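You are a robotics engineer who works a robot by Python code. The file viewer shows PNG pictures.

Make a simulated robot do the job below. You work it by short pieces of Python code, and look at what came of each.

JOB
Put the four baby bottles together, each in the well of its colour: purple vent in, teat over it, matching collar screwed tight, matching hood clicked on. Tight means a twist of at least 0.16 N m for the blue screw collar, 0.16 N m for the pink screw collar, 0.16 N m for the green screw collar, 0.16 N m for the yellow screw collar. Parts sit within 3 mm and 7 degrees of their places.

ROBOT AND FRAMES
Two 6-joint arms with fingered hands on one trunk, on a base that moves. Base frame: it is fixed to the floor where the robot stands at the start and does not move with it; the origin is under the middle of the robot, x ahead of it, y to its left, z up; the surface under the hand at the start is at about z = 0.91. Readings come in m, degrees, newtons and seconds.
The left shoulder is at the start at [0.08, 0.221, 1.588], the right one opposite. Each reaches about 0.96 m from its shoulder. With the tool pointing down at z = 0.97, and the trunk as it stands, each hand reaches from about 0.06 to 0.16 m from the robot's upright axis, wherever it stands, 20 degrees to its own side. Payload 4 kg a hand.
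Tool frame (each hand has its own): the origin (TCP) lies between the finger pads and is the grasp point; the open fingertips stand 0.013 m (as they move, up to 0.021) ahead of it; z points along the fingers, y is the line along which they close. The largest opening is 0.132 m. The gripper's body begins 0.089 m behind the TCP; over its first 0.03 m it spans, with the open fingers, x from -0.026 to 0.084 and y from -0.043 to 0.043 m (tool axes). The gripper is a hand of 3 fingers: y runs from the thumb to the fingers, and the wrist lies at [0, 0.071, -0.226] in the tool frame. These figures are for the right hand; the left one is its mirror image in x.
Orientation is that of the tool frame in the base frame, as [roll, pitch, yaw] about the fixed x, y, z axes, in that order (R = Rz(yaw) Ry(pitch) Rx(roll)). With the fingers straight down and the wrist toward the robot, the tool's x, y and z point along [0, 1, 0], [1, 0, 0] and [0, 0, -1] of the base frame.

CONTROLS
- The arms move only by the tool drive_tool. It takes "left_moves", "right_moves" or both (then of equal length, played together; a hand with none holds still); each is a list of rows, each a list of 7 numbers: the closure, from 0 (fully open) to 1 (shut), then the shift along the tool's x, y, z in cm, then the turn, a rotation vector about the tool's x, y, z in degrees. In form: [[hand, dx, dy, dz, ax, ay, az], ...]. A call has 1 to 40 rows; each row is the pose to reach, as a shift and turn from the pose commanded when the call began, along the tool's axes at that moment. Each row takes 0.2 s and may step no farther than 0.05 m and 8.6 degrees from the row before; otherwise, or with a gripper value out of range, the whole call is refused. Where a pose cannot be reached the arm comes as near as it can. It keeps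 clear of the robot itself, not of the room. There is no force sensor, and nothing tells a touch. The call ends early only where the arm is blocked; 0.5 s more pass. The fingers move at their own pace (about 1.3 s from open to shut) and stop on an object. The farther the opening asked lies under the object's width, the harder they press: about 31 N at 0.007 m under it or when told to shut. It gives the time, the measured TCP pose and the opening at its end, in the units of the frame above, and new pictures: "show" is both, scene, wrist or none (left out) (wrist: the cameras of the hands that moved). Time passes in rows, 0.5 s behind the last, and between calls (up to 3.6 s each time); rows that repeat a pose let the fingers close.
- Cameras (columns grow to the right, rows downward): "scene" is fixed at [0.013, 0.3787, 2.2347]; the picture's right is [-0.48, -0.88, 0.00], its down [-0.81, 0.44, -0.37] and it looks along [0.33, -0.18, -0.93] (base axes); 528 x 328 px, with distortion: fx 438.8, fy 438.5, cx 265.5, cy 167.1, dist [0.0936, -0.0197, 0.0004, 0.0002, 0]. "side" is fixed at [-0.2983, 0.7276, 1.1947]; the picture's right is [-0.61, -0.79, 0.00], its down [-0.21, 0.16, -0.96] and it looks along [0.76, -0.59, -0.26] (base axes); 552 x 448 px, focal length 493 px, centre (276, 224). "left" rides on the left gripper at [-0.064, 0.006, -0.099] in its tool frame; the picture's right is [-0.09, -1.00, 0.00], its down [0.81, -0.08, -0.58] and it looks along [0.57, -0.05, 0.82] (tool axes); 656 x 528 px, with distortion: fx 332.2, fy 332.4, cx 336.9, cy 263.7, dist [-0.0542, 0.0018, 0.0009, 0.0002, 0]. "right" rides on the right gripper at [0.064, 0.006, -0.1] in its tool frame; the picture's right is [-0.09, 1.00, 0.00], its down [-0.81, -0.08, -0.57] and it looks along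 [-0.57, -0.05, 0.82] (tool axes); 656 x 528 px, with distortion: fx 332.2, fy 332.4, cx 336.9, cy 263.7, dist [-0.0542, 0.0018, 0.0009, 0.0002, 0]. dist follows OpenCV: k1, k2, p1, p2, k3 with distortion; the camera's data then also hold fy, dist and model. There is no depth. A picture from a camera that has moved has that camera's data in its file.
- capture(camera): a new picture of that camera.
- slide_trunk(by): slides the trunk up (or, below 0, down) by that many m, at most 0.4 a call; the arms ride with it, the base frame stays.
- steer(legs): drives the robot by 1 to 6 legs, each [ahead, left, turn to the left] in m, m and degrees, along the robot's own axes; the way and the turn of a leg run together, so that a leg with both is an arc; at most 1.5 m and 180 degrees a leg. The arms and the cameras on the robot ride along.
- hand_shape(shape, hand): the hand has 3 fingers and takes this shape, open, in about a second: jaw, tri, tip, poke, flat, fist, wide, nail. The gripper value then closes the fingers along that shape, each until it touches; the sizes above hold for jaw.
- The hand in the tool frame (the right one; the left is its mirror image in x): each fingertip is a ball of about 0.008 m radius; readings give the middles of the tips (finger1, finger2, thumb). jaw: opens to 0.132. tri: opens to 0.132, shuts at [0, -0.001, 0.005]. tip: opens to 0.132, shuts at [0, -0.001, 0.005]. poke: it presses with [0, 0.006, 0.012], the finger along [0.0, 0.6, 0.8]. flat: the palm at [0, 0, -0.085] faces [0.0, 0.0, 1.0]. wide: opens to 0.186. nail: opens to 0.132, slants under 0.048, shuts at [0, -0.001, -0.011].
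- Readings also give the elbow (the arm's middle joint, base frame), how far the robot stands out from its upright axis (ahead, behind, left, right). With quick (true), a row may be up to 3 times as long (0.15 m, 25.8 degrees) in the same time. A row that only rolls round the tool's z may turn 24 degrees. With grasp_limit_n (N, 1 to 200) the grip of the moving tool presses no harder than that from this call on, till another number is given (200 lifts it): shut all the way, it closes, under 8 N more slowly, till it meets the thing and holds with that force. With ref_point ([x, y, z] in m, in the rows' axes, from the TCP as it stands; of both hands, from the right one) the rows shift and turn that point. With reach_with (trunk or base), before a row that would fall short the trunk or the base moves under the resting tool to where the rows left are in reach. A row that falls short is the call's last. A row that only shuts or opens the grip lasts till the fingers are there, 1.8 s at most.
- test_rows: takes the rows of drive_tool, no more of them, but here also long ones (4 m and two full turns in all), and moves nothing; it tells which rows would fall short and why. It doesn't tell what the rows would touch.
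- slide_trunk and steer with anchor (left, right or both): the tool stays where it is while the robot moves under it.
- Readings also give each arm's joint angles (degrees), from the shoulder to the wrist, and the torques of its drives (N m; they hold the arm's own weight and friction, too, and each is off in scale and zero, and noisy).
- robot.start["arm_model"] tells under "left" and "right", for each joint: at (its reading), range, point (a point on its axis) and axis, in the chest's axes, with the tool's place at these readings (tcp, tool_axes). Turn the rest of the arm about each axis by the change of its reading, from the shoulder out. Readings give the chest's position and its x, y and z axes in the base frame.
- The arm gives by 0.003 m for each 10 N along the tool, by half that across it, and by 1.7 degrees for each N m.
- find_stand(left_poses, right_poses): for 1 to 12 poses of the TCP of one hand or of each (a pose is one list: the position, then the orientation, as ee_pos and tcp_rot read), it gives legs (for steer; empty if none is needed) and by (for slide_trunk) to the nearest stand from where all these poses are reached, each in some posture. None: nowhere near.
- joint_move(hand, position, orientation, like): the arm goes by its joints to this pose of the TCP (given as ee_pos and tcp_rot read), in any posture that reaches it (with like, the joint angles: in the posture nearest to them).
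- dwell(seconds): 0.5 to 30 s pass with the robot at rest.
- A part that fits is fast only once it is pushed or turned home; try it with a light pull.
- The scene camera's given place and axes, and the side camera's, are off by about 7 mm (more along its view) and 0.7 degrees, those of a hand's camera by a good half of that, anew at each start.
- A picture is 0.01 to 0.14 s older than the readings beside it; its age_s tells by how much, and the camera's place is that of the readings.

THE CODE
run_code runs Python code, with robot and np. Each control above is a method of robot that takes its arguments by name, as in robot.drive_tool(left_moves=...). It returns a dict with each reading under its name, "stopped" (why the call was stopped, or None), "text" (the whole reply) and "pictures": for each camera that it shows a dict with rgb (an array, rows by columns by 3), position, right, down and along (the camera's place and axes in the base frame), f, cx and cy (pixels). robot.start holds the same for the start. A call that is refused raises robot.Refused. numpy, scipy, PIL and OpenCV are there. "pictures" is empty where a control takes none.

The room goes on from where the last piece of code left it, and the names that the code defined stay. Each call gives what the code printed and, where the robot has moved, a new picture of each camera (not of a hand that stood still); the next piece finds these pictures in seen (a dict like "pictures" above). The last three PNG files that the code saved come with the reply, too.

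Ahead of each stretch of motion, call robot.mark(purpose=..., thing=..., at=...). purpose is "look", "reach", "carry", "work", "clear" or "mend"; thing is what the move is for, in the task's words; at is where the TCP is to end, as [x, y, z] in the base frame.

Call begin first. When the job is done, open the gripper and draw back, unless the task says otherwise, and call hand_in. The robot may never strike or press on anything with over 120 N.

Request:
begin()

```text
The code runs in /workdir/runs/start0.
time: 0.0
left_ee_pos: [0.5745, 0.4017, 1.0563]
left_tcp_rot: [152.9, -9.4, 92.2]
left_finger_gap: 0.1318
left_shape: jaw
left_fingertips: [[-0.0118, 0.0741, 0.0051], [0.0121, 0.074, 0.0047], [0.0, -0.0751, 0.0045]]
left_joint angles: [17.2, 14.9, 0.0, 90.5, -13.5, -114.8, -18.5]
left_joint torques: [-0.35, 12.29, 0.13, 8.28, -0.26, 0.02, -0.14]
left_elbow: [0.2059, 0.2591, 1.2362]
right_ee_pos: [0.681, -0.0537, 1.1467]
right_tcp_rot: [-179.9, 0.1, 90.0]
right_finger_gap: 0.1319
right_shape: jaw
right_fingertips: [[0.0117, 0.0742, 0.0045], [-0.0118, 0.0739, 0.0055], [0.0, -0.0748, 0.0042]]
right_joint angles: [-14.0, 70.0, 0.0, 5.9, 9.8, -114.7, 15.0]
right_joint torques: [-0.52, 24.81, 1.23, 5.77, 0.29, -0.31, 0.08]
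right_elbow: [0.4358, -0.1299, 1.4968]
trunk travel left (down, up): [-0.84, 0.0]
robot x, y, heading: [0.001, 0.0013, -0.2]
stands out: [0.814, 0.29, 0.425, 0.306]
chest position: [0.0045, 0.0017, 1.5885]
chest axes: [[1.0, 0.0, -0.0034], [0.0, 1.0, -0.0009], [0.0034, 0.0009, 1.0]]
at 0 s; pictures: scene, right, left, side
```

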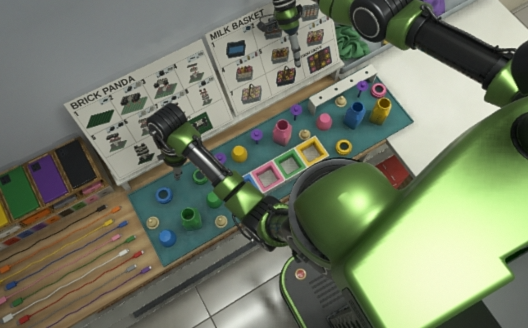

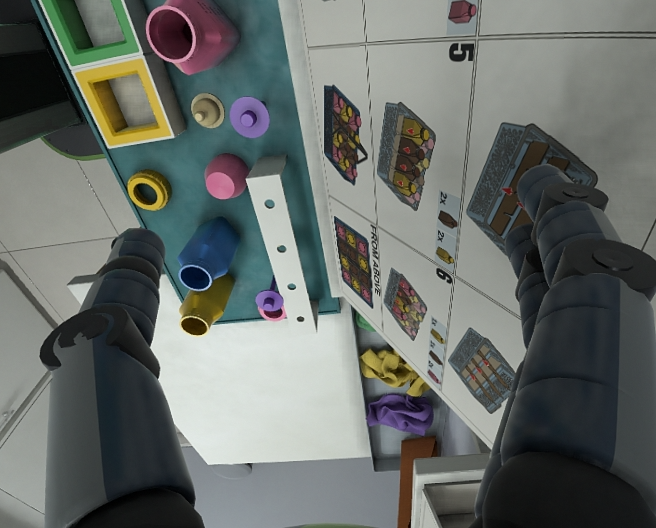

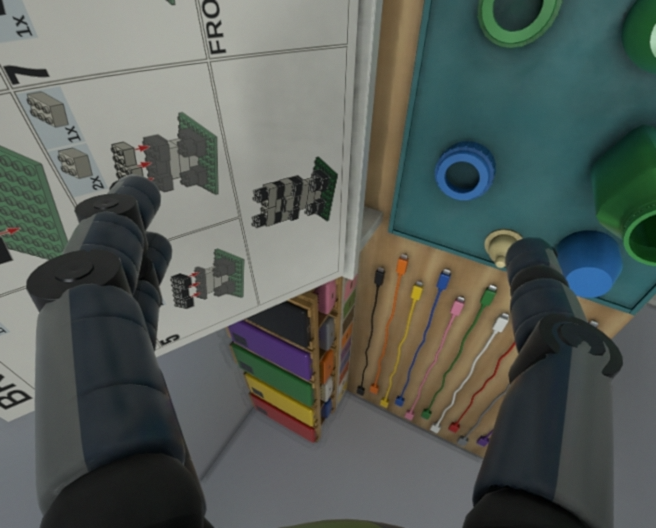

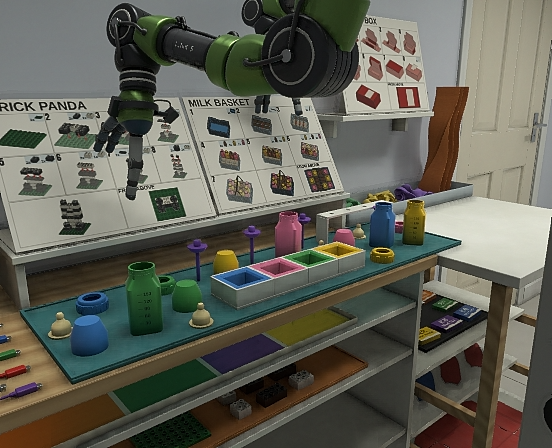

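```python
from PIL import Image
import cv2, json
S=robot.start
print(S.keys())
for k,p in S['pictures'].items():
    print(k,{a:b for a,b in p.items() if a!='rgb'})
print(S['arm_model'])
def save(p,name,box=None,sc=3):
    im=Image.fromarray(p['rgb'] if isinstance(p,dict) else p)
    if box: im=im.crop(box)
    im=im.resize((int(im.width*sc),int(im.height*sc)),Image.LANCZOS); im.save(name)
P=S['pictures']
save(P['scene'],'scene.png',(110,50,430,290),4.5)
save(P['side'],'side1.png',(0,190,280,400),5)
save(P['side'],'side2.png',(200,170,480,340),5)
```

```text
dict_keys(['stopped', 'text', 'time', 'left_ee_pos', 'left_tcp_rot', 'left_finger_gap', 'left_shape', 'left_fingertips', 'left_joint angles', 'left_joint torques', 'left_elbow', 'right_ee_pos', 'right_tcp_rot', 'right_finger_gap', 'right_shape', 'right_fingertips', 'right_joint angles', 'right_joint torques', 'right_elbow', 'trunk travel left (down, up)', 'robot x, y, heading', 'stands out', 'chest position', 'chest axes', 'pictures', 'arm_model'])
scene {'position': array([0.013 , 0.3787, 2.2347]), 'right': array([-0.4791, -0.8778,  0.    ]), 'down': array([-0.8148,  0.4447, -0.3719]), 'along': array([ 0.3264, -0.1781, -0.9283]), 'f': 438.8, 'cx': 265.5, 'cy': 167.1, 'fy': 438.5, 'dist': array([ 0.0936, -0.0197,  0.0004,  0.0002,  0.    ]), 'model': 'radial', 'age_s': 0.053}
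right {'position': array([0.6866, 0.0108, 1.2463]), 'right': array([ 0.9956, -0.0942, -0.0015]), 'down': array([-0.0763, -0.8145,  0.5751]), 'along': array([-0.0554, -0.5725, -0.8181]), 'f': 332.2, 'cx': 336.9, 'cy': 263.7, 'fy': 332.4, 'dist': array([-0.0542,  0.0018,  0.0009,  0.0002,  0.    ]), 'model': 'radial', 'age_s': 0.037}
left {'position': array([0.537 , 0.3215, 1.1365]), 'right': array([-0.8851, -0.0532, -0.4623]), 'down': array([-0.3582,  0.7118,  0.6041]), 'along': array([ 0.297 ,  0.7003, -0.6491]), 'f': 332.2, 'cx': 336.9, 'cy': 263.7, 'fy': 332.4, 'dist': array([-0.0542,  0.0018,  0.0009,  0.0002,  0.    ]), 'model': 'radial', 'age_s': 0.017}
side {'position': array([-0.2983,  0.7276,  1.1947]), 'right': array([-0.6143, -0.7891,  0.    ]), 'down': array([-0.2072,  0.1613, -0.9649]), 'along': array([ 0.7614, -0.5927, -0.2626]), 'f': 493.1, 'cx': 276.0, 'cy': 224.0, 'age_s': 0.119}
{'left': {'at': [17.24, 14.85, 0.0, 90.5, -13.47, -114.82, -18.53], 'range': [[-107.0, 107.0], [-66.0, 124.0], [0.0, 0.0], [2.0, 147.0], [-164.0, 164.0], [-115.0, 115.0], [-172.0, 172.0]], 'point': [[0.0742, 0.2194, 0.1042], [0.0746, 0.2195, 0.0006], [0.1025, 0.2281, -0.1081], [0.2026, 0.2591, -0.3517], [0.313, 0.2934, -0.3589], [0.527, 0.3598, -0.2965], [0.5114, 0.3704, -0.3639]], 'axis': [[-0.0034, -0.0009, 1.0], [0.2963, -0.9551, 0.0002], [0.0, 0.0, 0.0], [0.2963, -0.9551, 0.0002], [-0.9201, -0.2855, -0.2682], [0.3479, -0.9103, -0.2242], [0.2227, -0.1521, 0.963]], 'slides': [False, False, False, False, False, False, False], 'tcp': [0.5669, 0.3998, -0.5261], 'tool_axes': [[-0.0403, 0.9855, 0.165], [0.8893, -0.0399, 0.4555], [0.4555, 0.1651, -0.8748]]}, 'right': {'at': [-13.99, 69.99, 0.0, 5.95, 9.82, -114.7, 14.97], 'range': [[-107.0, 107.0], [-66.0, 124.0], [0.0, 0.0], [2.0, 147.0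], [-164.0, 164.0], [-115.0, 115.0], [-172.0, 172.0]], 'point': [[0.0742, -0.2223, 0.1038], [0.0746, -0.2222, 0.0002], [0.1773, -0.1966, -0.0379], [0.4294, -0.1338, -0.0911], [0.5237, -0.1103, -0.1542], [0.7428, -0.0557, -0.2099], [0.698, -0.0557, -0.2637]], 'axis': [[0.0034, 0.0009, -1.0], [0.2418, -0.9703, 0.0], [0.0, 0.0, 0.0], [0.2418, -0.9703, 0.0], [0.9421, 0.2347, -0.2395], [0.1986, -0.966, -0.1656], [-0.6392, 0.0004, -0.769]], 'slides': [False, False, False, False, False, False, False], 'tcp': [0.6731, -0.0556, -0.4358], 'tool_axes': [[0.0, 1.0, 0.0006], [1.0, 0.0, 0.0047], [0.0047, 0.0006, -1.0]]}}
at 0 s; pictures: scene.png, side1.png, side2.png
```

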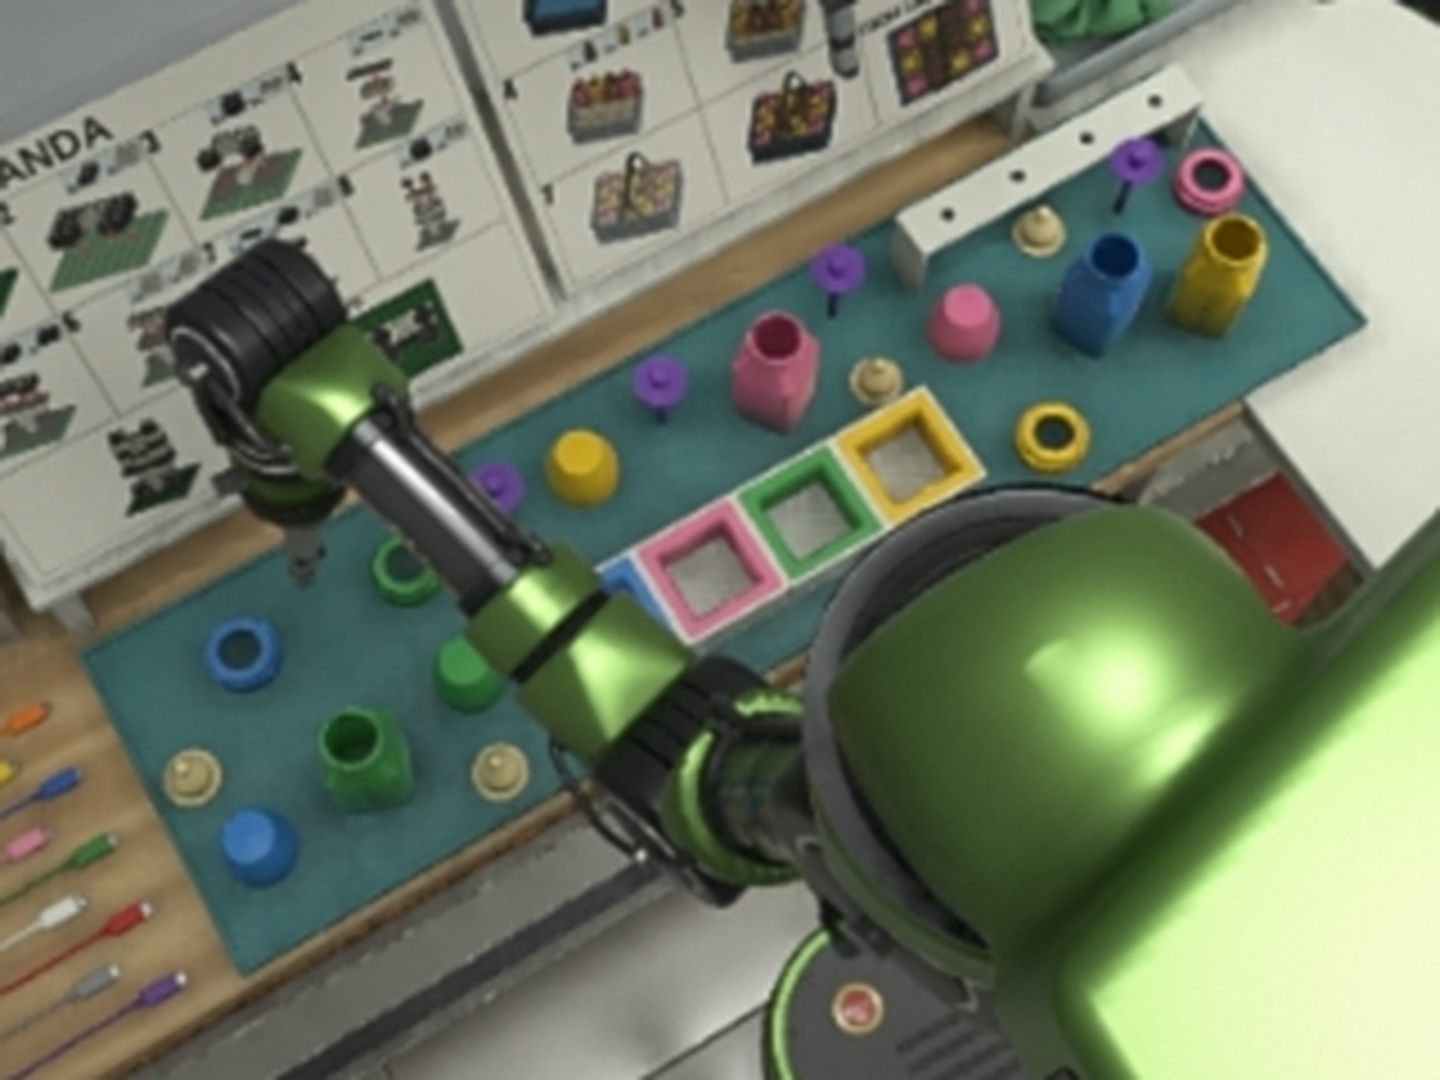

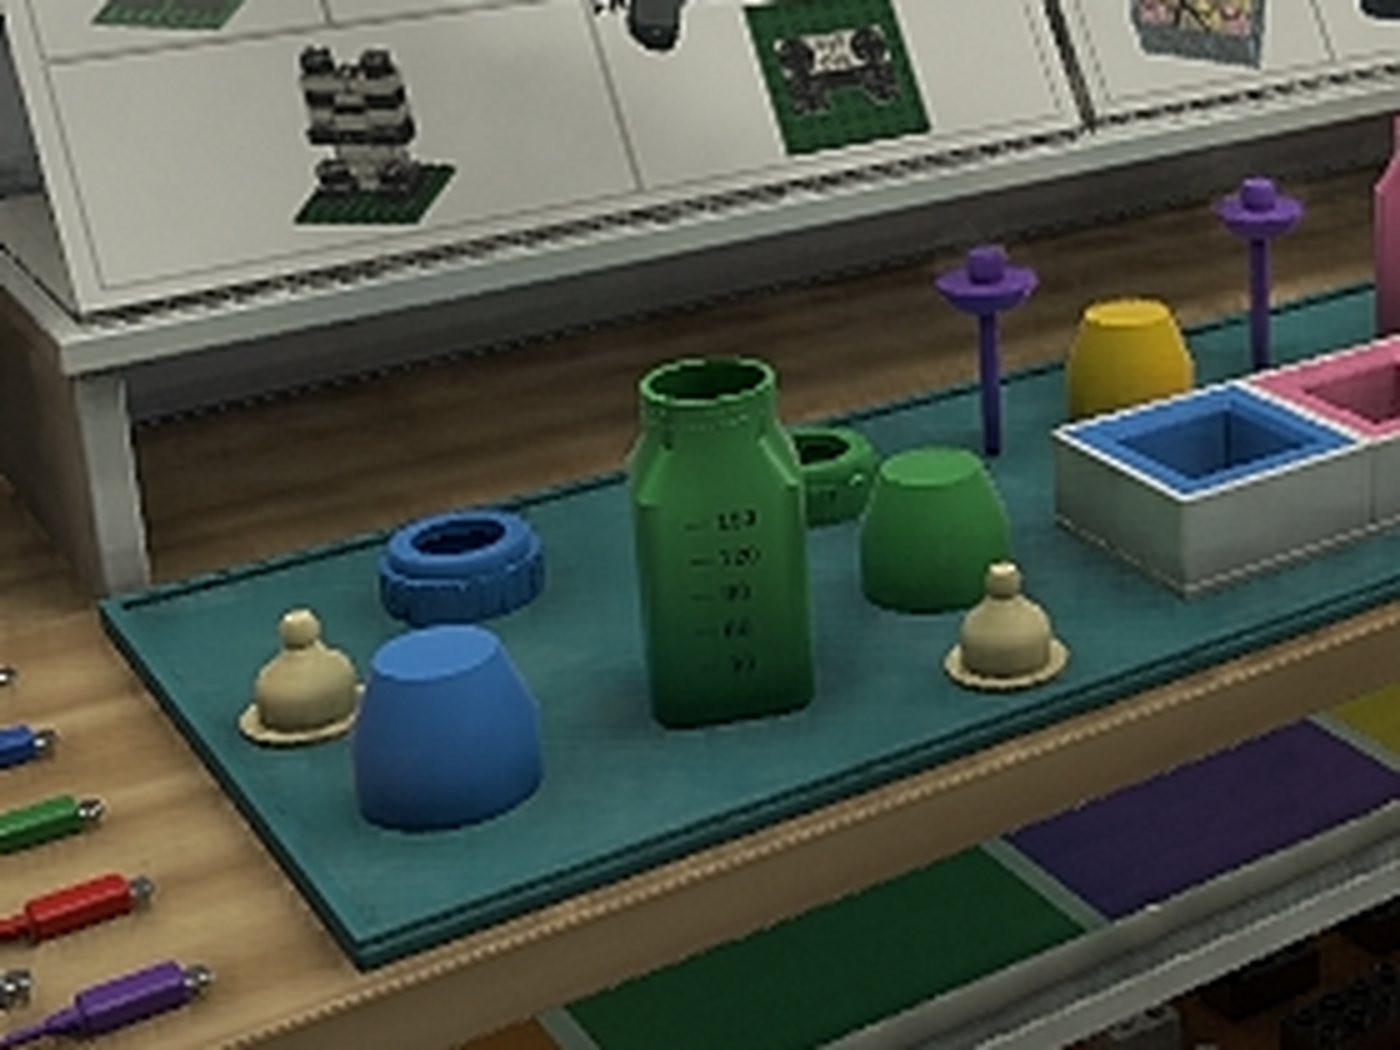

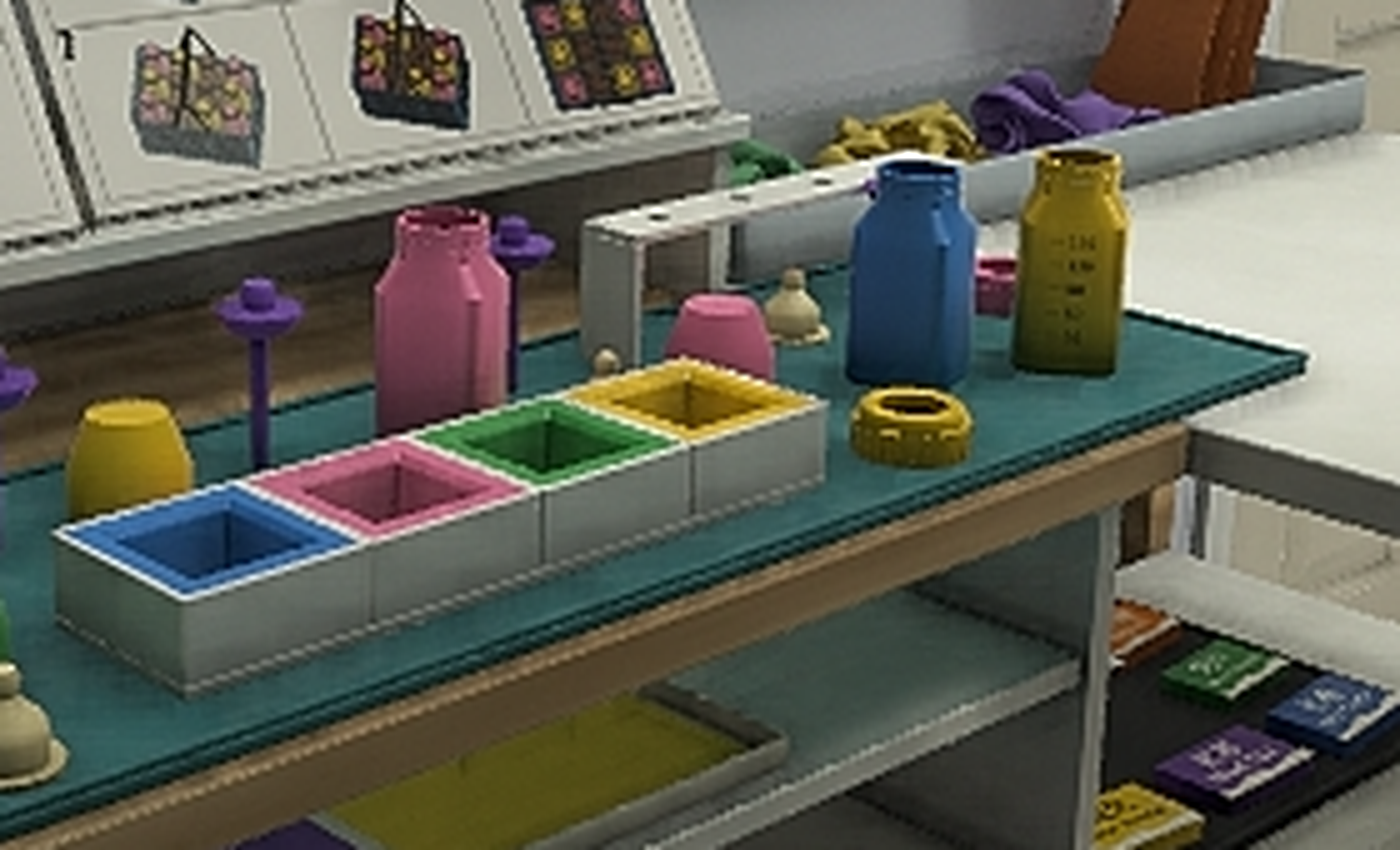

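```python
save(P['right'],'r1.png',(20,0,350,350),4)
save(P['left'],'l1.png',(380,0,656,330),4)
```

```text
at 0 s; pictures: r1.png, l1.png
```

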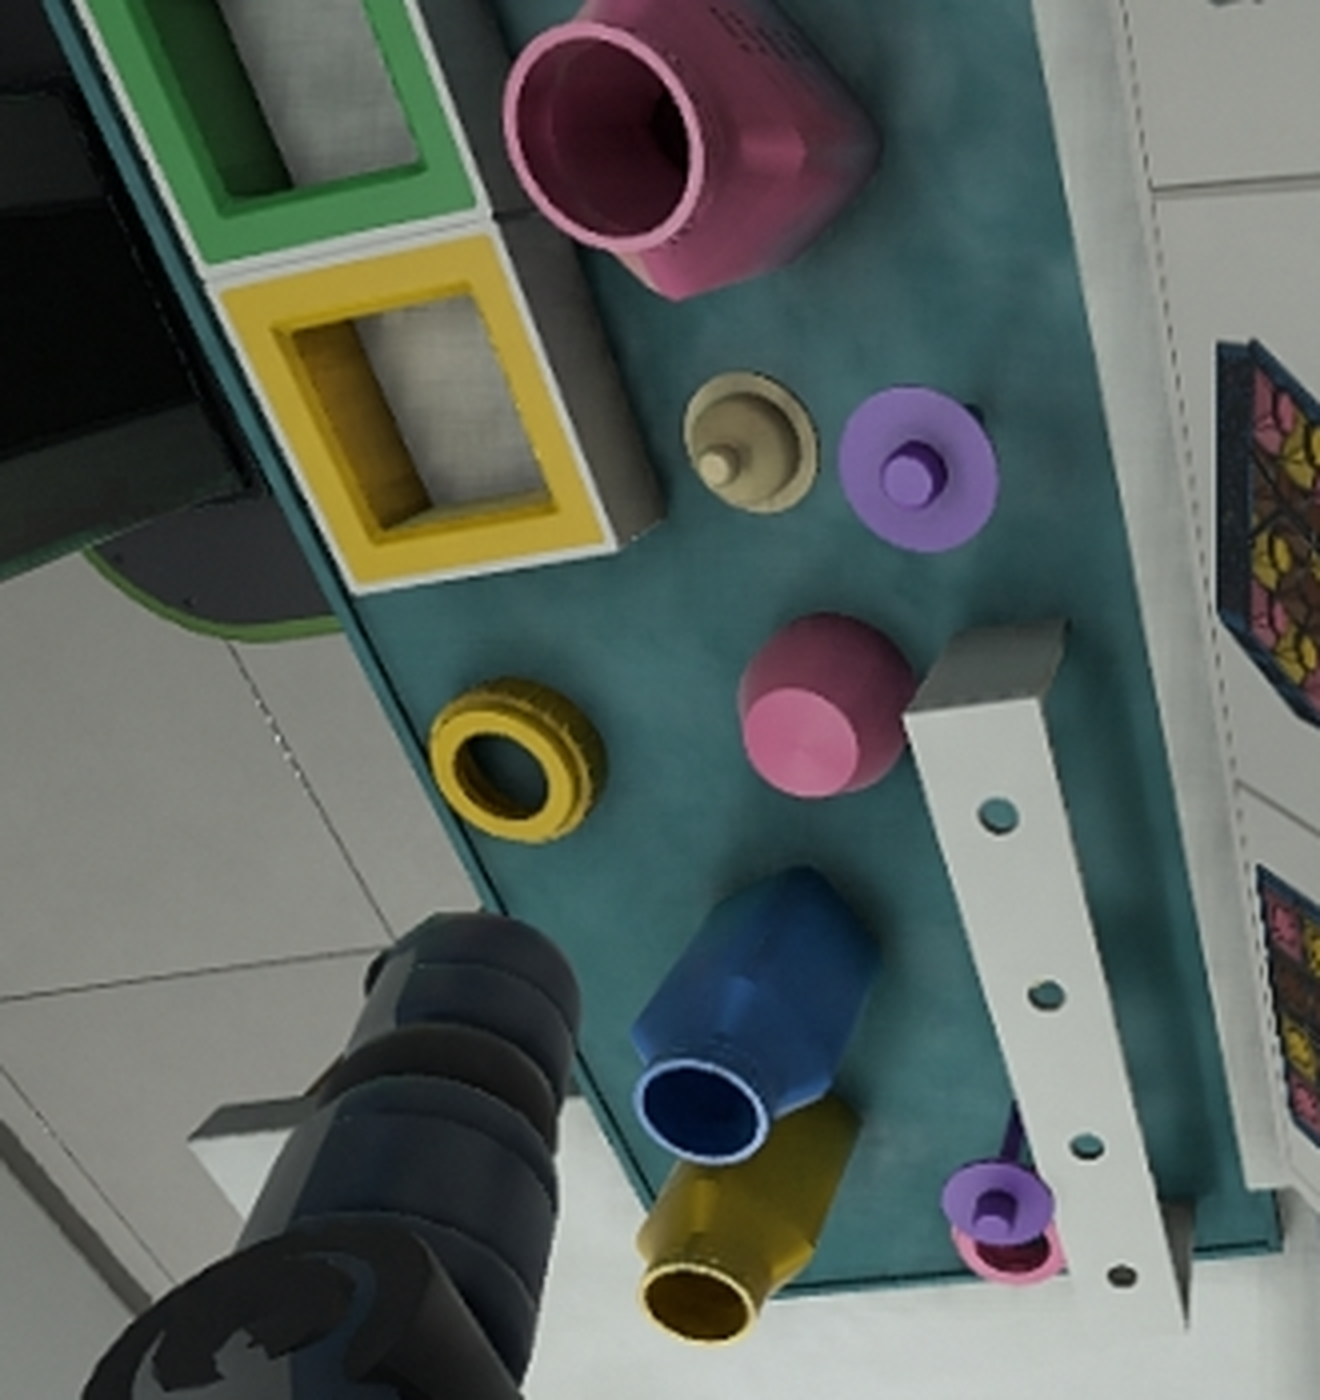

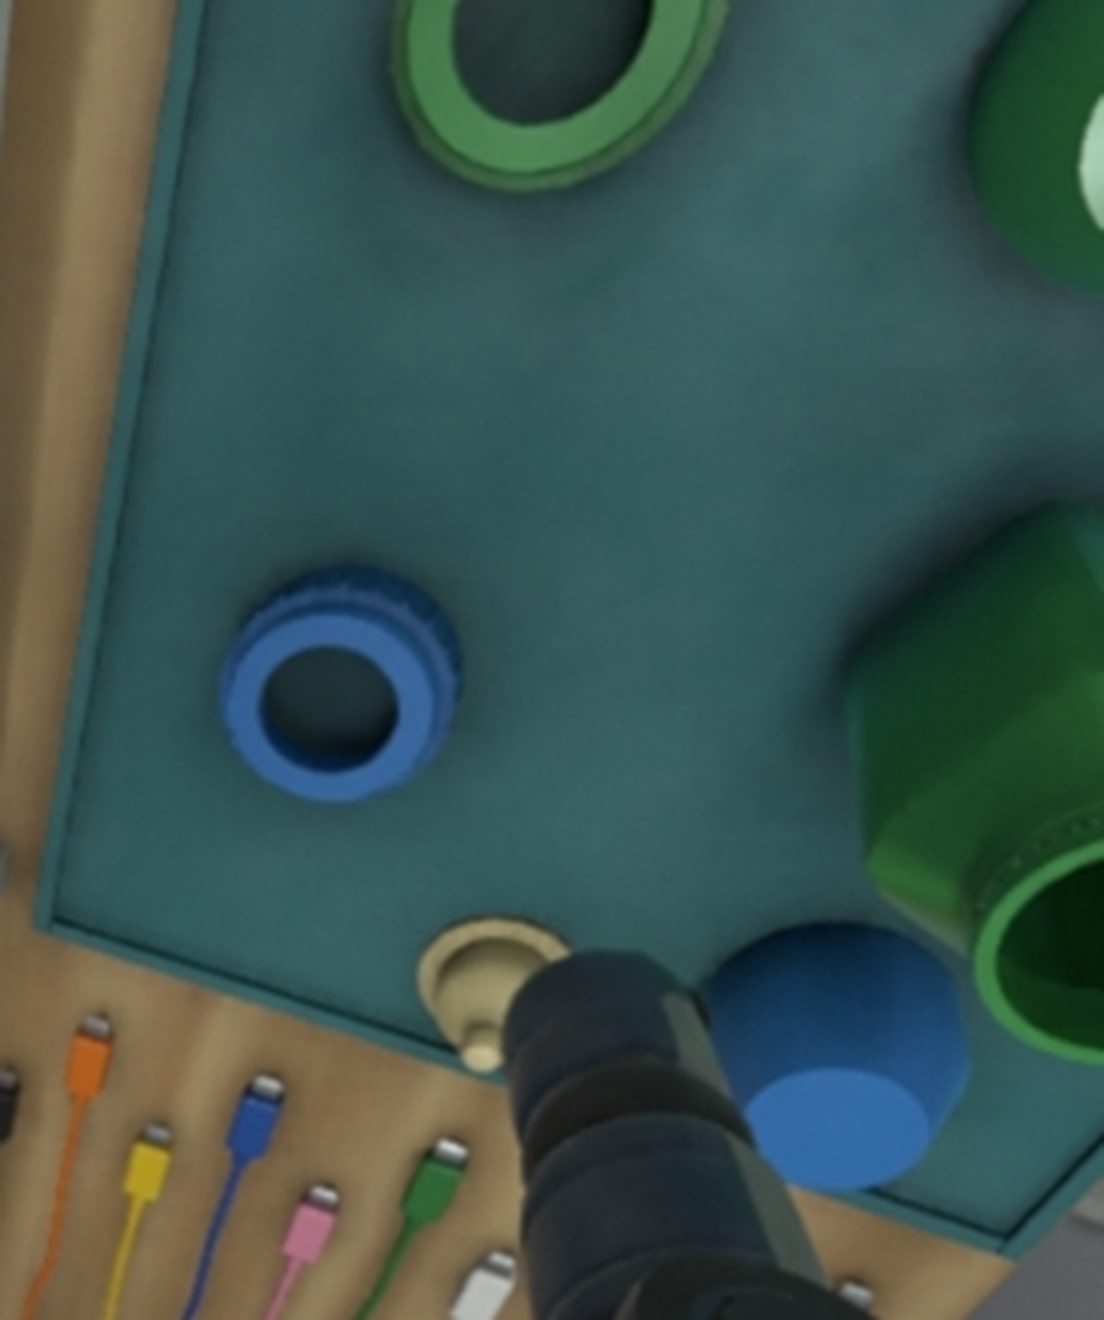

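```python
from scipy.spatial.transform import Rotation as Rot
from scipy.optimize import least_squares
np.set_printoptions(precision=4,suppress=True,linewidth=160)
def camR(p): 
    M=np.array([p['right'],p['down'],p['along']]).T
    u,s,vt=np.linalg.svd(M); return u@vt
def proj(p,X,corr=None):
    X=np.atleast_2d(np.array(X,float)); R=camR(p); t=np.array(p['position'])
    if corr is not None:
        t=t+R@corr[:3]; R=R@Rot.from_rotvec(corr[3:6]).as_matrix()
    c=(X-t)@R; x=c[:,0]/c[:,2]; y=c[:,1]/c[:,2]
    d=p.get('dist'); 
    if d is not None:
        r2=x*x+y*y; k=1+d[0]*r2+d[1]*r2*r2+d[4]*r2**3
        x,y=x*k+2*d[2]*x*y+d[3]*(r2+2*x*x), y*k+d[2]*(r2+2*y*y)+2*d[3]*x*y
    return np.stack([p['f']*x+p['cx'],p.get('fy',p['f'])*y+p['cy']],1)
def ray(p,uv,corr=None):
    uv=np.atleast_2d(np.array(uv,float))
    K=np.array([[p['f'],0,p['cx']],[0,p.get('fy',p['f']),p['cy']],[0,0,1]])
    d=p.get('dist'); d=np.zeros(5) if d is None else np.array(d)
    n=cv2.undistortPointsIter(uv.reshape(-1,1,2),K,d,None,None,(3,50,1e-9)).reshape(-1,2)
    R=camR(p); t=np.array(p['position'])
    if corr is not None:
        t=t+R@corr[:3]; R=R@Rot.from_rotvec(corr[3:6]).as_matrix()
    v=np.c_[n,np.ones(len(n))]@R.T
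    return t,v/np.linalg.norm(v,axis=1,keepdims=True)
def onz(p,uv,z,corr=None):
    t,v=ray(p,uv,corr); return t+v*((z-t[2])/v[:,2])[:,None]
def un(box,sc): return lambda U,V:(box[0]+(U+.5)/sc-.5,box[1]+(V+.5)/sc-.5)
sc_=un((110,50),4.5); s1=un((0,190),5); s2=un((200,170),5); r_=un((20,0),4); l_=un((380,0),4)
obs={
'col_b':dict(scene=sc_(241,652),side=s1(461,533),left=l_(329,707)),
'col_g':dict(scene=sc_(406,566),side=s1(817,445)),
'col_y':dict(scene=sc_(1053,433),side=s2(912,401),right=r_(503,772)),
'teatA':dict(scene=sc_(190,765),side=s1(298,615),left=l_(481,1052)),
'teatB':dict(scene=sc_(497,761),side=s1(1002,566)),
'teatC':dict(scene=sc_(877,364),side=s2(606,352),right=r_(716,466)),
'teatD':dict(scene=sc_(1041,214),side=s2(793,270)),
'hood_b':dict(scene=sc_(246,835),side=s1(436,652),left=l_(836,1129)),
'hood_g':dict(scene=sc_(464,660),side=s1(929,466)),
'hood_y':dict(scene=sc_(577,453),side=s1(1126,314)),
'hood_p':dict(scene=sc_(966,305),side=s2(721,305),right=r_(801,742)),
'bot_g':dict(scene=sc_(350,737),side=s1(707,381)),
'bot_p':dict(scene=sc_(777,335),side=s2(443,215),right=r_(604,136)),
'bot_b':dict(scene=sc_(1117,255),side=s2(918,167),right=r_(702,1111)),
'bot_y':dict(scene=sc_(1237,237),side=s2(1078,157),right=r_(699,1303)),
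'vent1':dict(scene=sc_(495,484),side=s1(986,251)),
'vent2':dict(scene=sc_(659,376),side=s1(1257,182)),
'vent3':dict(scene=sc_(838,263),side=s2(513,219),right=r_(908,480)),
'vent4':dict(scene=sc_(1138,154),right=r_(993,1218)),
'wFR':dict(scene=sc_(986,472),side=s2(825,402),right=r_(354,595)),
'wBR':dict(scene=sc_(922,386),side=s2(683,357),right=r_(617,549)),
'wF3':dict(scene=sc_(888,528),side=s2(692,444),right=r_(205,281)),
'wB3':dict(scene=sc_(828,440),side=s2(557,394),right=r_(492,214)),
'wF1':dict(scene=sc_(690,643),side=s2(369,541)),
'wB1':dict(scene=sc_(632,552),side=s2(238,484)),
'h1':dict(scene=sc_(947,214),side=s2(658,216),right=r_(998,816)),
'h2':dict(scene=sc_(1017,176),side=s2(741,197),right=r_(1046,995)),
'h3':dict(scene=sc_(1086,138),side=s2(822,181),right=r_(1087,1145)),
'h4':dict(scene=sc_(1155,101),right=r_(1122,1275)),
'mBL':dict(scene=sc_(82,655),side=s1(101,603),left=l_(36,930)),
'mFL':dict(scene=sc_(244,975),side=s1(361,948),left=l_(1012,1257)),
'mFR':dict(scene=sc_(1366,322),side=s2(1307,355)),
}
cams=['scene','side','left','right']; names=list(obs)
def tri(lst):
    A=np.zeros((3,3));b=np.zeros(3)
    for t,v in lst:
        v=v.ravel();M=np.eye(3)-np.outer(v,v);A+=M;b+=M@t
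    return np.linalg.solve(A,b)
X0=np.array([tri([ray(P[c],uv) for c,uv in obs[n].items()]) for n in names])
def res(x):
    C=x[:24].reshape(4,6);X=x[24:].reshape(-1,3);r=[]
    for i,n in enumerate(names):
        for c,uv in obs[n].items(): r+=list((proj(P[c],X[i],C[cams.index(c)])[0]-uv)/0.5)
    for j,k in enumerate([1,1,.55,.55]): r+=list(C[j,:3]/(0.005*k))+list(C[j,3:]/(np.radians(.45)*k))
    return np.array(r)
o=least_squares(res,np.r_[np.zeros(24),X0.ravel()],loss='soft_l1')
C0=dict(zip(cams,o.x[:24].reshape(4,6))); X=dict(zip(names,o.x[24:].reshape(-1,3)))
for c in cams: print(c,C0[c][:3],np.degrees(C0[c][3:]))
for n in names: print(n,X[n],[np.round(proj(P[c],X[n],C0[c])[0]-uv,1) for c,uv in obs[n].items()])
```

```text
scene [ 0.0005  0.0033 -0.0022] [-1.3743 -0.1543  0.7229]
side [ 0.0031 -0.0019  0.0079] [-0.3532  0.1737  0.0323]
left [-0.0007  0.0014  0.0025] [-0.0163  0.061  -0.0777]
right [-0.0002  0.0008  0.0009] [-0.1889  0.0187  0.0563]
col_b [0.5547 0.4758 0.8313] [array([ 0.2, -0.5]), array([-0. ,  0.1]), array([0. , 0.1])]
col_g [0.5524 0.3389 0.8323] [array([0.9, 0. ]), array([-0.3, -0. ])]
col_y [ 0.409  -0.1419  0.8288] [array([-0.2, -0.3]), array([-0.3,  0.5]), array([-0.2,  0.3])]
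teatA [0.4907 0.5463 0.8444] [array([-1.3,  0.1]), array([0.8, 0.1]), array([-0.1,  0.1])]
teatB [0.3835 0.3511 0.8452] [array([-0.2, -0. ]), array([0.1, 0. ])]
teatC [ 0.5203 -0.0522  0.8432] [array([ 0.4, -0.5]), array([-0.2,  0.2]), array([-0.1, -0. ])]
teatD [ 0.5671 -0.2315  0.8431] [array([0.3, 0.1]), array([-0.2, -0. ])]
hood_b [0.4176 0.5257 0.8539] [array([1. , 0.4]), array([0.4, 0.1]), array([-0.3,  0.2])]
hood_g [0.4599 0.3375 0.853 ] [array([-0., -0.]), array([0., 0.])]
hood_y [0.564  0.1881 0.8515] [array([0.3, 0. ]), array([-0.2, -0. ])]
hood_p [ 0.5245 -0.1339  0.8515] [array([0.3, 0.2]), array([-0.1, -0.1]), array([ 0.1, -0. ])]
bot_g [0.4279 0.431  0.9165] [array([ 0.3, -0. ]), array([-0.1, -0. ])]
bot_p [0.5478 0.0264 0.9177] [array([-0.2,  0.4]), array([-0.3, -0.1]), array([-0. ,  0.1])]
bot_b [ 0.4826 -0.2275  0.9154] [array([-0.6,  0. ]), array([0.2, 0. ]), array([0. , 0.1])]
bot_y [ 0.4506 -0.3128  0.9141] [array([-0.5,  0.3]), array([0.1, 0.1]), array([0. , 0.2])]
vent1 [0.5546 0.2589 0.8958] [array([-0.1, -0. ]), array([0., 0.])]
vent2 [0.5718 0.1126 0.8954] [array([-0., -0.]), array([0., 0.])]
vent3 [ 0.589  -0.053   0.8945] [array([ 0.1, -0.4]), array([-0. ,  0.1]), array([-0.1, -0. ])]
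vent4 [ 0.5564 -0.3027  0.8901] [array([-0.,  0.]), array([0., 0.])]
wFR [ 0.3994 -0.0737  0.8474] [array([0.1, 0.2]), array([ 0.6, -0.5]), array([ 0.2, -0.3])]
wBR [ 0.4852 -0.0705  0.8467] [array([ 0.3, -0.1]), array([ 0.5, -0.1]), array([ 0.1, -0.3])]
wF3 [0.3962 0.0133 0.8473] [array([0.4, 0.3]), array([ 0.2, -0.3]), array([ 0.2, -0.2])]
wB3 [0.4818 0.0168 0.8467] [array([-0.1,  0.1]), array([-1.2,  0.1]), array([-0.1,  0.3])]
wF1 [0.3928 0.1879 0.8469] [array([-0.4, -0.1]), array([0.2, 0. ])]
wB1 [0.476  0.1904 0.8459] [array([-0.2, -0. ]), array([0.1, 0. ])]
h1 [ 0.589  -0.1521  0.8807] [array([ 0.2, -0.1]), array([-0.1,  0. ]), array([-0., -0.])]
h2 [ 0.5913 -0.2163  0.8807] [array([-0. , -0.2]), array([0.1, 0. ]), array([-0. , -0.1])]
h3 [ 0.5933 -0.2812  0.8793] [array([-0.1, -0. ]), array([-0.1,  0.1]), array([-0. ,  0.1])]
h4 [ 0.5951 -0.3471  0.8777] [array([ 0. , -0.1]), array([-0., -0.])]
mBL [0.6176 0.5835 0.8122] [array([-0.6,  0. ]), array([ 0. , -0.1]), array([ 0.1, -0.1])]
mFL [0.3438 0.5755 0.81  ] [array([-0.3, -0. ]), array([-0.6, -0.1]), array([ 0.3, -0.3])]
mFR [ 0.3734 -0.4147  0.8082] [array([-0.1, -0. ]), array([0., 0.])]
at 0 s; pictures: none, as the robot has not moved
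```

```python
AM=S['arm_model']
def rotm(a,th):
    a=np.array(a,float); a/=np.linalg.norm(a); K=np.array([[0,-a[2],a[1]],[a[2],0,-a[0]],[-a[1],a[0],0]])
    return np.eye(3)+np.sin(th)*K+(1-np.cos(th))*K@K
JI=[0,1,3,4,5,6]
def fk(h,q,full=False):
    m=AM[h]; R=np.eye(3); t=np.zeros(3); pts=[];axs=[]
    for i in JI:
        p=np.array(m['point'][i]); a=np.array(m['axis'][i]); a=a/np.linalg.norm(a)
        pts.append(R@p+t); axs.append(R@a)
        Ri=rotm(a,np.radians(q[i]-m['at'][i])); t=R@(p-Ri@p)+t; R=R@Ri
    T=np.array(m['tool_axes']).T; u,s,vt=np.linalg.svd(T); T=u@vt
    pos=R@np.array(m['tcp'])+t
    return (pos,R@T,np.array(pts),np.array(axs)) if full else (pos,R@T)
def Rdown(psi):
    c,s=np.cos(np.radians(psi)),np.sin(np.radians(psi))
    return np.array([[-s,c,0],[c,s,0],[0,0,-1.]]).T
def eul(r): return Rot.from_euler('xyz',r,degrees=True).as_matrix()
CH=np.array(S['chest position']); CA=np.array(S['chest axes']).T
for h in ('left','right'):
    p,R=fk(h,S[h+'_joint angles']); print(h,CH+CA@p,CH+p,S[h+'_ee_pos'],Rot.from_matrix(CA@R).as_euler('xyz',degrees=True),S[h+'_tcp_rot'])
def ik(h,pos,R,q0,chest):
    q=np.array(q0,float); pc=CA.T@(np.array(pos)-chest); Rc=CA.T@R
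    for it in range(60):
        p,Rr,pts,axs=fk(h,q,True)
        e=np.r_[pc-p,0.3*Rot.from_matrix(Rc@Rr.T).as_rotvec()]
        if np.linalg.norm(e)<2e-5: break
        J=np.r_[np.cross(axs,p-pts).T,0.3*axs.T]
        dq=J.T@np.linalg.solve(J@J.T+1e-5*np.eye(6),e); m=np.abs(dq).max()
        if m>0.3: dq*=0.3/m
        q[JI]+=np.degrees(dq); q[3]=max(q[3],-3)
    rg=np.array(AM[h]['range'])
    marg=np.min(np.minimum(q-rg[:,0],rg[:,1]-q)[JI])
    return q,np.linalg.norm(e),marg
def yawranges(h,pos,dz,mm=3):
    chest=CH+[0,0,dz]; out=[]
    ok=[]
    for psi in range(-180,181,10):
        q0=[0,30,0,60,0,-90,-psi if h=='right' else -psi]
        best=False
        for s in (1,-1):
            q0=np.array([20 if h=='right' else -10,30,0,60,0,-90,s*psi])
            q,e,m=ik(h,pos,Rdown(psi),q0,chest)
            q[6]=(q[6]+180)%360-180; rg=np.array(AM[h]['range']); m=np.min(np.minimum(q-rg[:,0],rg[:,1]-q)[JI])
            if e<1e-3 and m>mm and q[5]<0: best=True;break
        ok.append(best)
    return ''.join('#' if b else '.' for b in ok)
print(' '*34+'-180     -90      0        90       180')
for dz in (-0.05,-0.12,-0.2):
    print('dz',dz)
    for h,n,p in [('left','well_b',(.435,.232,.93)),('left','well_b hi',(.435,.232,1.02)),('left','well_g',(.44,.058,.93)),('left','col_b',(.555,.476,.82)),('left','teatA',(.49,.546,.82)),('left','teatB',(.383,.351,.82)),('left','vent2',(.572,.113,.89)),
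       ('right','well_y',(.44,-.029,.93)),('right','well_p',(.44,.145,.93)),('right','well_b',(.435,.232,.92)),('right','col_p',(.56,-.37,.82)),('right','teatD',(.567,-.23,.82)),('right','col_y',(.41,-.14,.82)),('right','teatC',(.52,-.05,.82))]:
        print(f'{h:6s}{n:12s}'+' '*16+yawranges(h,p,dz))
```

```text
left [0.5702 0.401  1.0606] [0.572  0.4015 1.0629] [0.5745, 0.4017, 1.0563] [152.6275  -9.5071  92.3119] [152.9, -9.4, 92.2]
right [ 0.6759 -0.0544  1.1503] [ 0.6774 -0.054   1.1526] [0.681, -0.0537, 1.1467] [179.9596   0.065   89.9919] [-179.9, 0.1, 90.0]
                                  -180     -90      0        90       180
dz -0.05
left  well_b                      .###########..............##########.
left  well_b hi                   ..########..................########.
left  well_g                      #########..............##########..##
left  col_b                       ###.#######.....................#####
left  teatA                       ####.########..................######
left  teatB                       ##.###############......#############
left  vent2                       ###################################.#
right well_y                      ###.###########.............#########
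right well_p                      ####..############..........#########
right well_b                      #####.###########..............######
right col_p                       #########...............##########.##
right teatD                       .###########............############.
right col_y                       #.###############......##############
right teatC                       ##.#############.........############
dz -0.12
left  well_b                      ..########.................#########.
left  well_b hi                   ..######.....................#######.
left  well_g                      ########.................########..##
left  col_b                       ###.############...........##########
left  teatA                       ####.##############......############
left  teatB                       ##.############............##########
left  vent2                       ###########............###########..#
right well_y                      ##..#########.................#######
right well_p                      ####..##########..............#######
right well_b                      #####..############...#..#..#########
right col_p                       ##################################.##
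right teatD                       .###############.....###############.
right col_y                       #..###########............###########
right teatC                       ##.##############.......#############
dz -0.2
left  well_b                      ..######.....................#######.
left  well_b hi                   ..####.........................####..
left  well_g                      ######....................#######..##
left  col_b                       ##..############...........##########
left  teatA                       ###..###########............#########
left  teatB                       ##..#########................########
left  vent2                       #########.................########..#
right well_y                      ##..#######....................######
right well_p                      ####..########..................#####
right well_b                      #####..#########...............######
right col_p                       ##########.............###########..#
right teatD                       .###########.............###########.
right col_y                       #..#########................#########
right teatC                       ##.###########..............#########
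at 0 s; pictures: none, as the robot has not moved
```

```python
pr=P['right'];cr=C0['right']
a=onz(pr,[r_(*u) for u in [(272,329),(470,285),(557,508),(372,545)]],0.847,cr);print('chamfer top',a,np.linalg.norm(a-np.roll(a,1,0),axis=1),a.mean(0))
for z in (0.845,0.843,0.841):
    a=onz(pr,[r_(*u) for u in [(291,336),(381,529)]],z,cr);print(z,a)
for z in (0.808,0.812,0.816):
    a=onz(pr,[r_(*u) for u in [(356,319),(430,507)]],z,cr);print('floor',z,a)
a=onz(pr,[r_(*u) for u in [(505,125),(703,148),(590,22),(622,251)]],0.9177,cr);print('mouth',a,np.linalg.norm(a[0]-a[1]),np.linalg.norm(a[2]-a[3]))
a=onz(pr,[r_(*u) for u in [(840,462),(998,476),(915,386),(926,551)]],0.884,cr);print('disc',a,np.linalg.norm(a[0]-a[1]),np.linalg.norm(a[2]-a[3]))
a=onz(pr,[r_(*u) for u in [(685,436),(819,448),(747,371),(760,513)]],0.811,cr);print('teat',a,np.linalg.norm(a[0]-a[1]),np.linalg.norm(a[2]-a[3]))
# boards and shelf
f2=lambda c,uv:ray(P[c],uv,C0[c])
print('shelf L',tri([f2('scene',sc_(34,608)),f2('side',s1(62,350)),f2('left',(379,212))]))
print('shelf R',tri([f2('scene',sc_(1052,63)),f2('side',s2(748,115))]))
print('board BL',tri([f2('scene',sc_(42,583)),f2('side',s1(82,320)),f2('left',(343,276))]))
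print('board TL',tri([f2('scene',(64,103)),f2('left',(0,422))]))
print('board T mid',tri([f2('scene',(203,39)),f2('side',(181,98))]),tri([f2('scene',(206,35)),f2('side',(185,97))]))
print('board B mid',tri([f2('scene',sc_(554,300)),f2('side',s1(1080,132))]))
save(P['side'],'side3.png',(70,0,330,215),5)
```

```text
chamfer top [[ 0.409  -0.001   0.847 ]
 [ 0.4695  0.0017  0.847 ]
 [ 0.4716 -0.0574  0.847 ]
 [ 0.4112 -0.0606  0.847 ]] [0.0597 0.0605 0.0591 0.0605] [ 0.4403 -0.0293  0.847 ]
0.845 [[ 0.4123 -0.0035  0.845 ]
 [ 0.4147 -0.0569  0.845 ]]
0.843 [[ 0.4109 -0.0036  0.843 ]
 [ 0.4134 -0.0572  0.843 ]]
0.841 [[ 0.4096 -0.0036  0.841 ]
 [ 0.412  -0.0575  0.841 ]]
floor 0.808 [[ 0.4095 -0.0031  0.808 ]
 [ 0.4091 -0.0585  0.808 ]]
floor 0.812 [[ 0.412  -0.003   0.812 ]
 [ 0.4116 -0.0579  0.812 ]]
floor 0.816 [[ 0.4146 -0.0029  0.816 ]
 [ 0.4141 -0.0572  0.816 ]]
mouth [[0.5275 0.0312 0.9177]
 [0.5681 0.0217 0.9177]
 [0.5517 0.0462 0.9177]
 [0.5443 0.0051 0.9177]] 0.041712075144609534 0.0417688451242203
disc [[ 0.5697 -0.0487  0.884 ]
 [ 0.6096 -0.0565  0.884 ]
 [ 0.5932 -0.0331  0.884 ]
 [ 0.5866 -0.0731  0.884 ]] 0.04063499499864886 0.04056769192024694
teat [[ 0.5003 -0.0475  0.811 ]
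 [ 0.5408 -0.0557  0.811 ]
 [ 0.525  -0.0319  0.811 ]
 [ 0.5167 -0.0725  0.811 ]] 0.041244188243006616 0.04145678725847835
shelf L [0.6353 0.5671 0.8752]
shelf R [ 0.6505 -0.2814  0.9069]
board BL [0.6322 0.5733 0.9147]
board TL [0.7824 0.576  1.1745]
board T mid [0.7929 0.1557 1.1685] [0.7991 0.1421 1.1705]
board B mid [0.6596 0.152  0.9068]
at 0 s; pictures: side3.png
```

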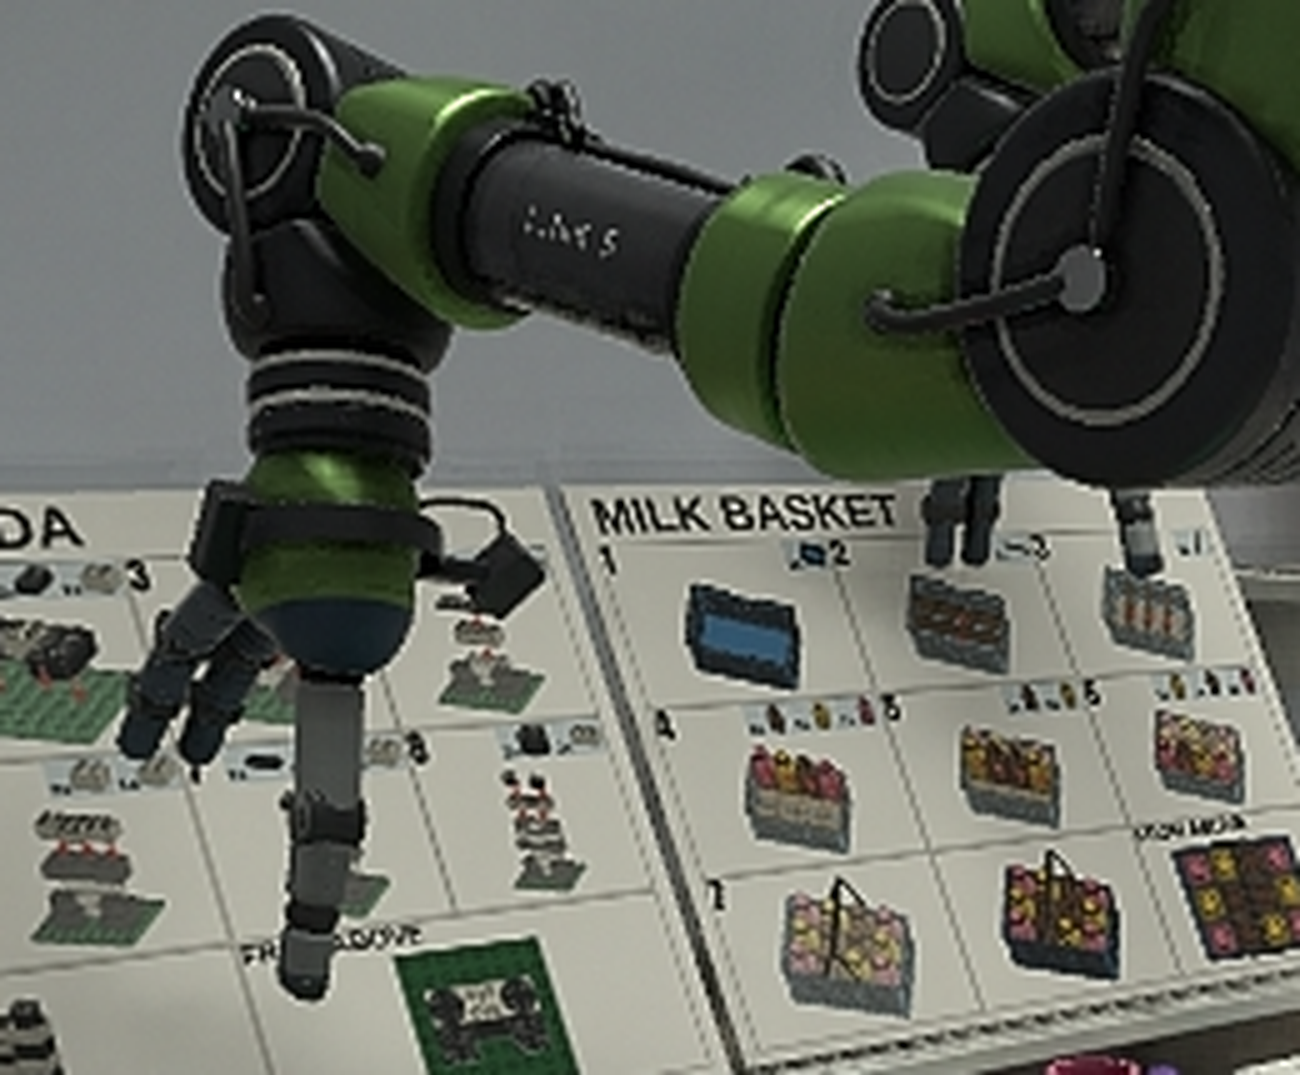

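```python
pl=P['left'];cl=C0['left']
a=onz(pl,[l_(*u) for u in [(850,655),(1035,510)]],0.809,cl);d=a[1]-a[0];print('green edge',a,np.degrees(np.arctan2(d[1],d[0])),np.linalg.norm(d), np.cross(d/np.linalg.norm(d),X['bot_g']-a[0]))
a=onz(P['side'],[s1(*u) for u in [(668,726),(800,708)]],0.809,C0['side']);print(a)
for n,us in [('bot_p',[(872,120),(880,160),(770,275)]),('bot_b',[(720,900),(790,868),(815,870),(880,935)])]:
    print(n,onz(pr,[r_(*u) for u in us],0.809,cr)-X[n])
def overlay(p,curves,name,box=None,sc=3,corr=None,pts=None):
    im=Image.fromarray(p['rgb'])
    if box is None: box=(0,0,im.width,im.height)
    im=im.crop(box); im=np.array(im.resize((int(im.width*sc),int(im.height*sc)),Image.BICUBIC))
    for c in curves:
        c=np.array(c); 
        if ((c-p['position'])@np.array(p['along'])<0.02).any(): continue
        uv=(proj(p,c,corr)-box[:2]+.5)*sc-.5
        if np.abs(uv).max()>2e4: continue
        cv2.polylines(im,[np.round(uv*16).astype(np.int32)],False,(255,30,30),1,cv2.LINE_AA,4)
    if pts is not None:
        for u in (np.array(pts)-box[:2]+.5)*sc-.5: cv2.circle(im,tuple(np.round(u).astype(int)),1,(255,255,0),-1)
    if name: Image.fromarray(im).save(name)
    return im
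def circ(c,r,n=48):
    t=np.linspace(0,2*np.pi,n+1); return np.array(c)+np.c_[r*np.cos(t),r*np.sin(t),0*t]
def octa(c,z,yaw,w=0.025,f=0.018):
    q=np.array([[w,-f],[w,f],[f,w],[-f,w],[-w,f],[-w,-f],[-f,-w],[f,-w],[w,-f]])
    cs,sn=np.cos(np.radians(yaw)),np.sin(np.radians(yaw))
    return np.c_[c[0]+q[:,0]*cs-q[:,1]*sn,c[1]+q[:,0]*sn+q[:,1]*cs,np.full(9,z)]
def botw(c,yaw,z0=0.809,w=0.025,f=0.018,hs=0.08):
    a=octa(c,z0,yaw,w,f);b=octa(c,z0+hs,yaw,w,f)
    return [a,b]+[np.array([a[i],b[i]]) for i in range(8)]+[circ([c[0],c[1],z0+.108],.021)]
YW=dict(bot_g=-25,bot_p=40,bot_b=45,bot_y=60)
cv_=sum([botw(X[n],YW[n]) for n in YW],[])
overlay(pr,cv_,'r1.png',(120,0,280,350),4,cr);overlay(P['side'],cv_,'s1.png',(110,180,440,350),4.5,C0['side']);overlay(P['scene'],cv_,'sc.png',(160,80,410,250),5.5,C0['scene']);
```

```text
green edge [[0.4571 0.4412 0.809 ]
 [0.4416 0.4051 0.809 ]] -113.20404171907805 0.03929998072250432 [-0.0988  0.0424 -0.0228]
[[0.4129 0.4588 0.809 ]
 [0.398  0.4199 0.809 ]]
bot_p [[ 0.03    0.0001 -0.1087]
 [ 0.0299 -0.0096 -0.1087]
 [-0.0091 -0.0341 -0.1087]]
bot_b [[-0.0245  0.0204 -0.1064]
 [ 0.006   0.0308 -0.1064]
 [ 0.0151  0.029  -0.1064]
 [ 0.032  -0.0004 -0.1064]]
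at 0 s; pictures: r1.png, s1.png, sc.png
```

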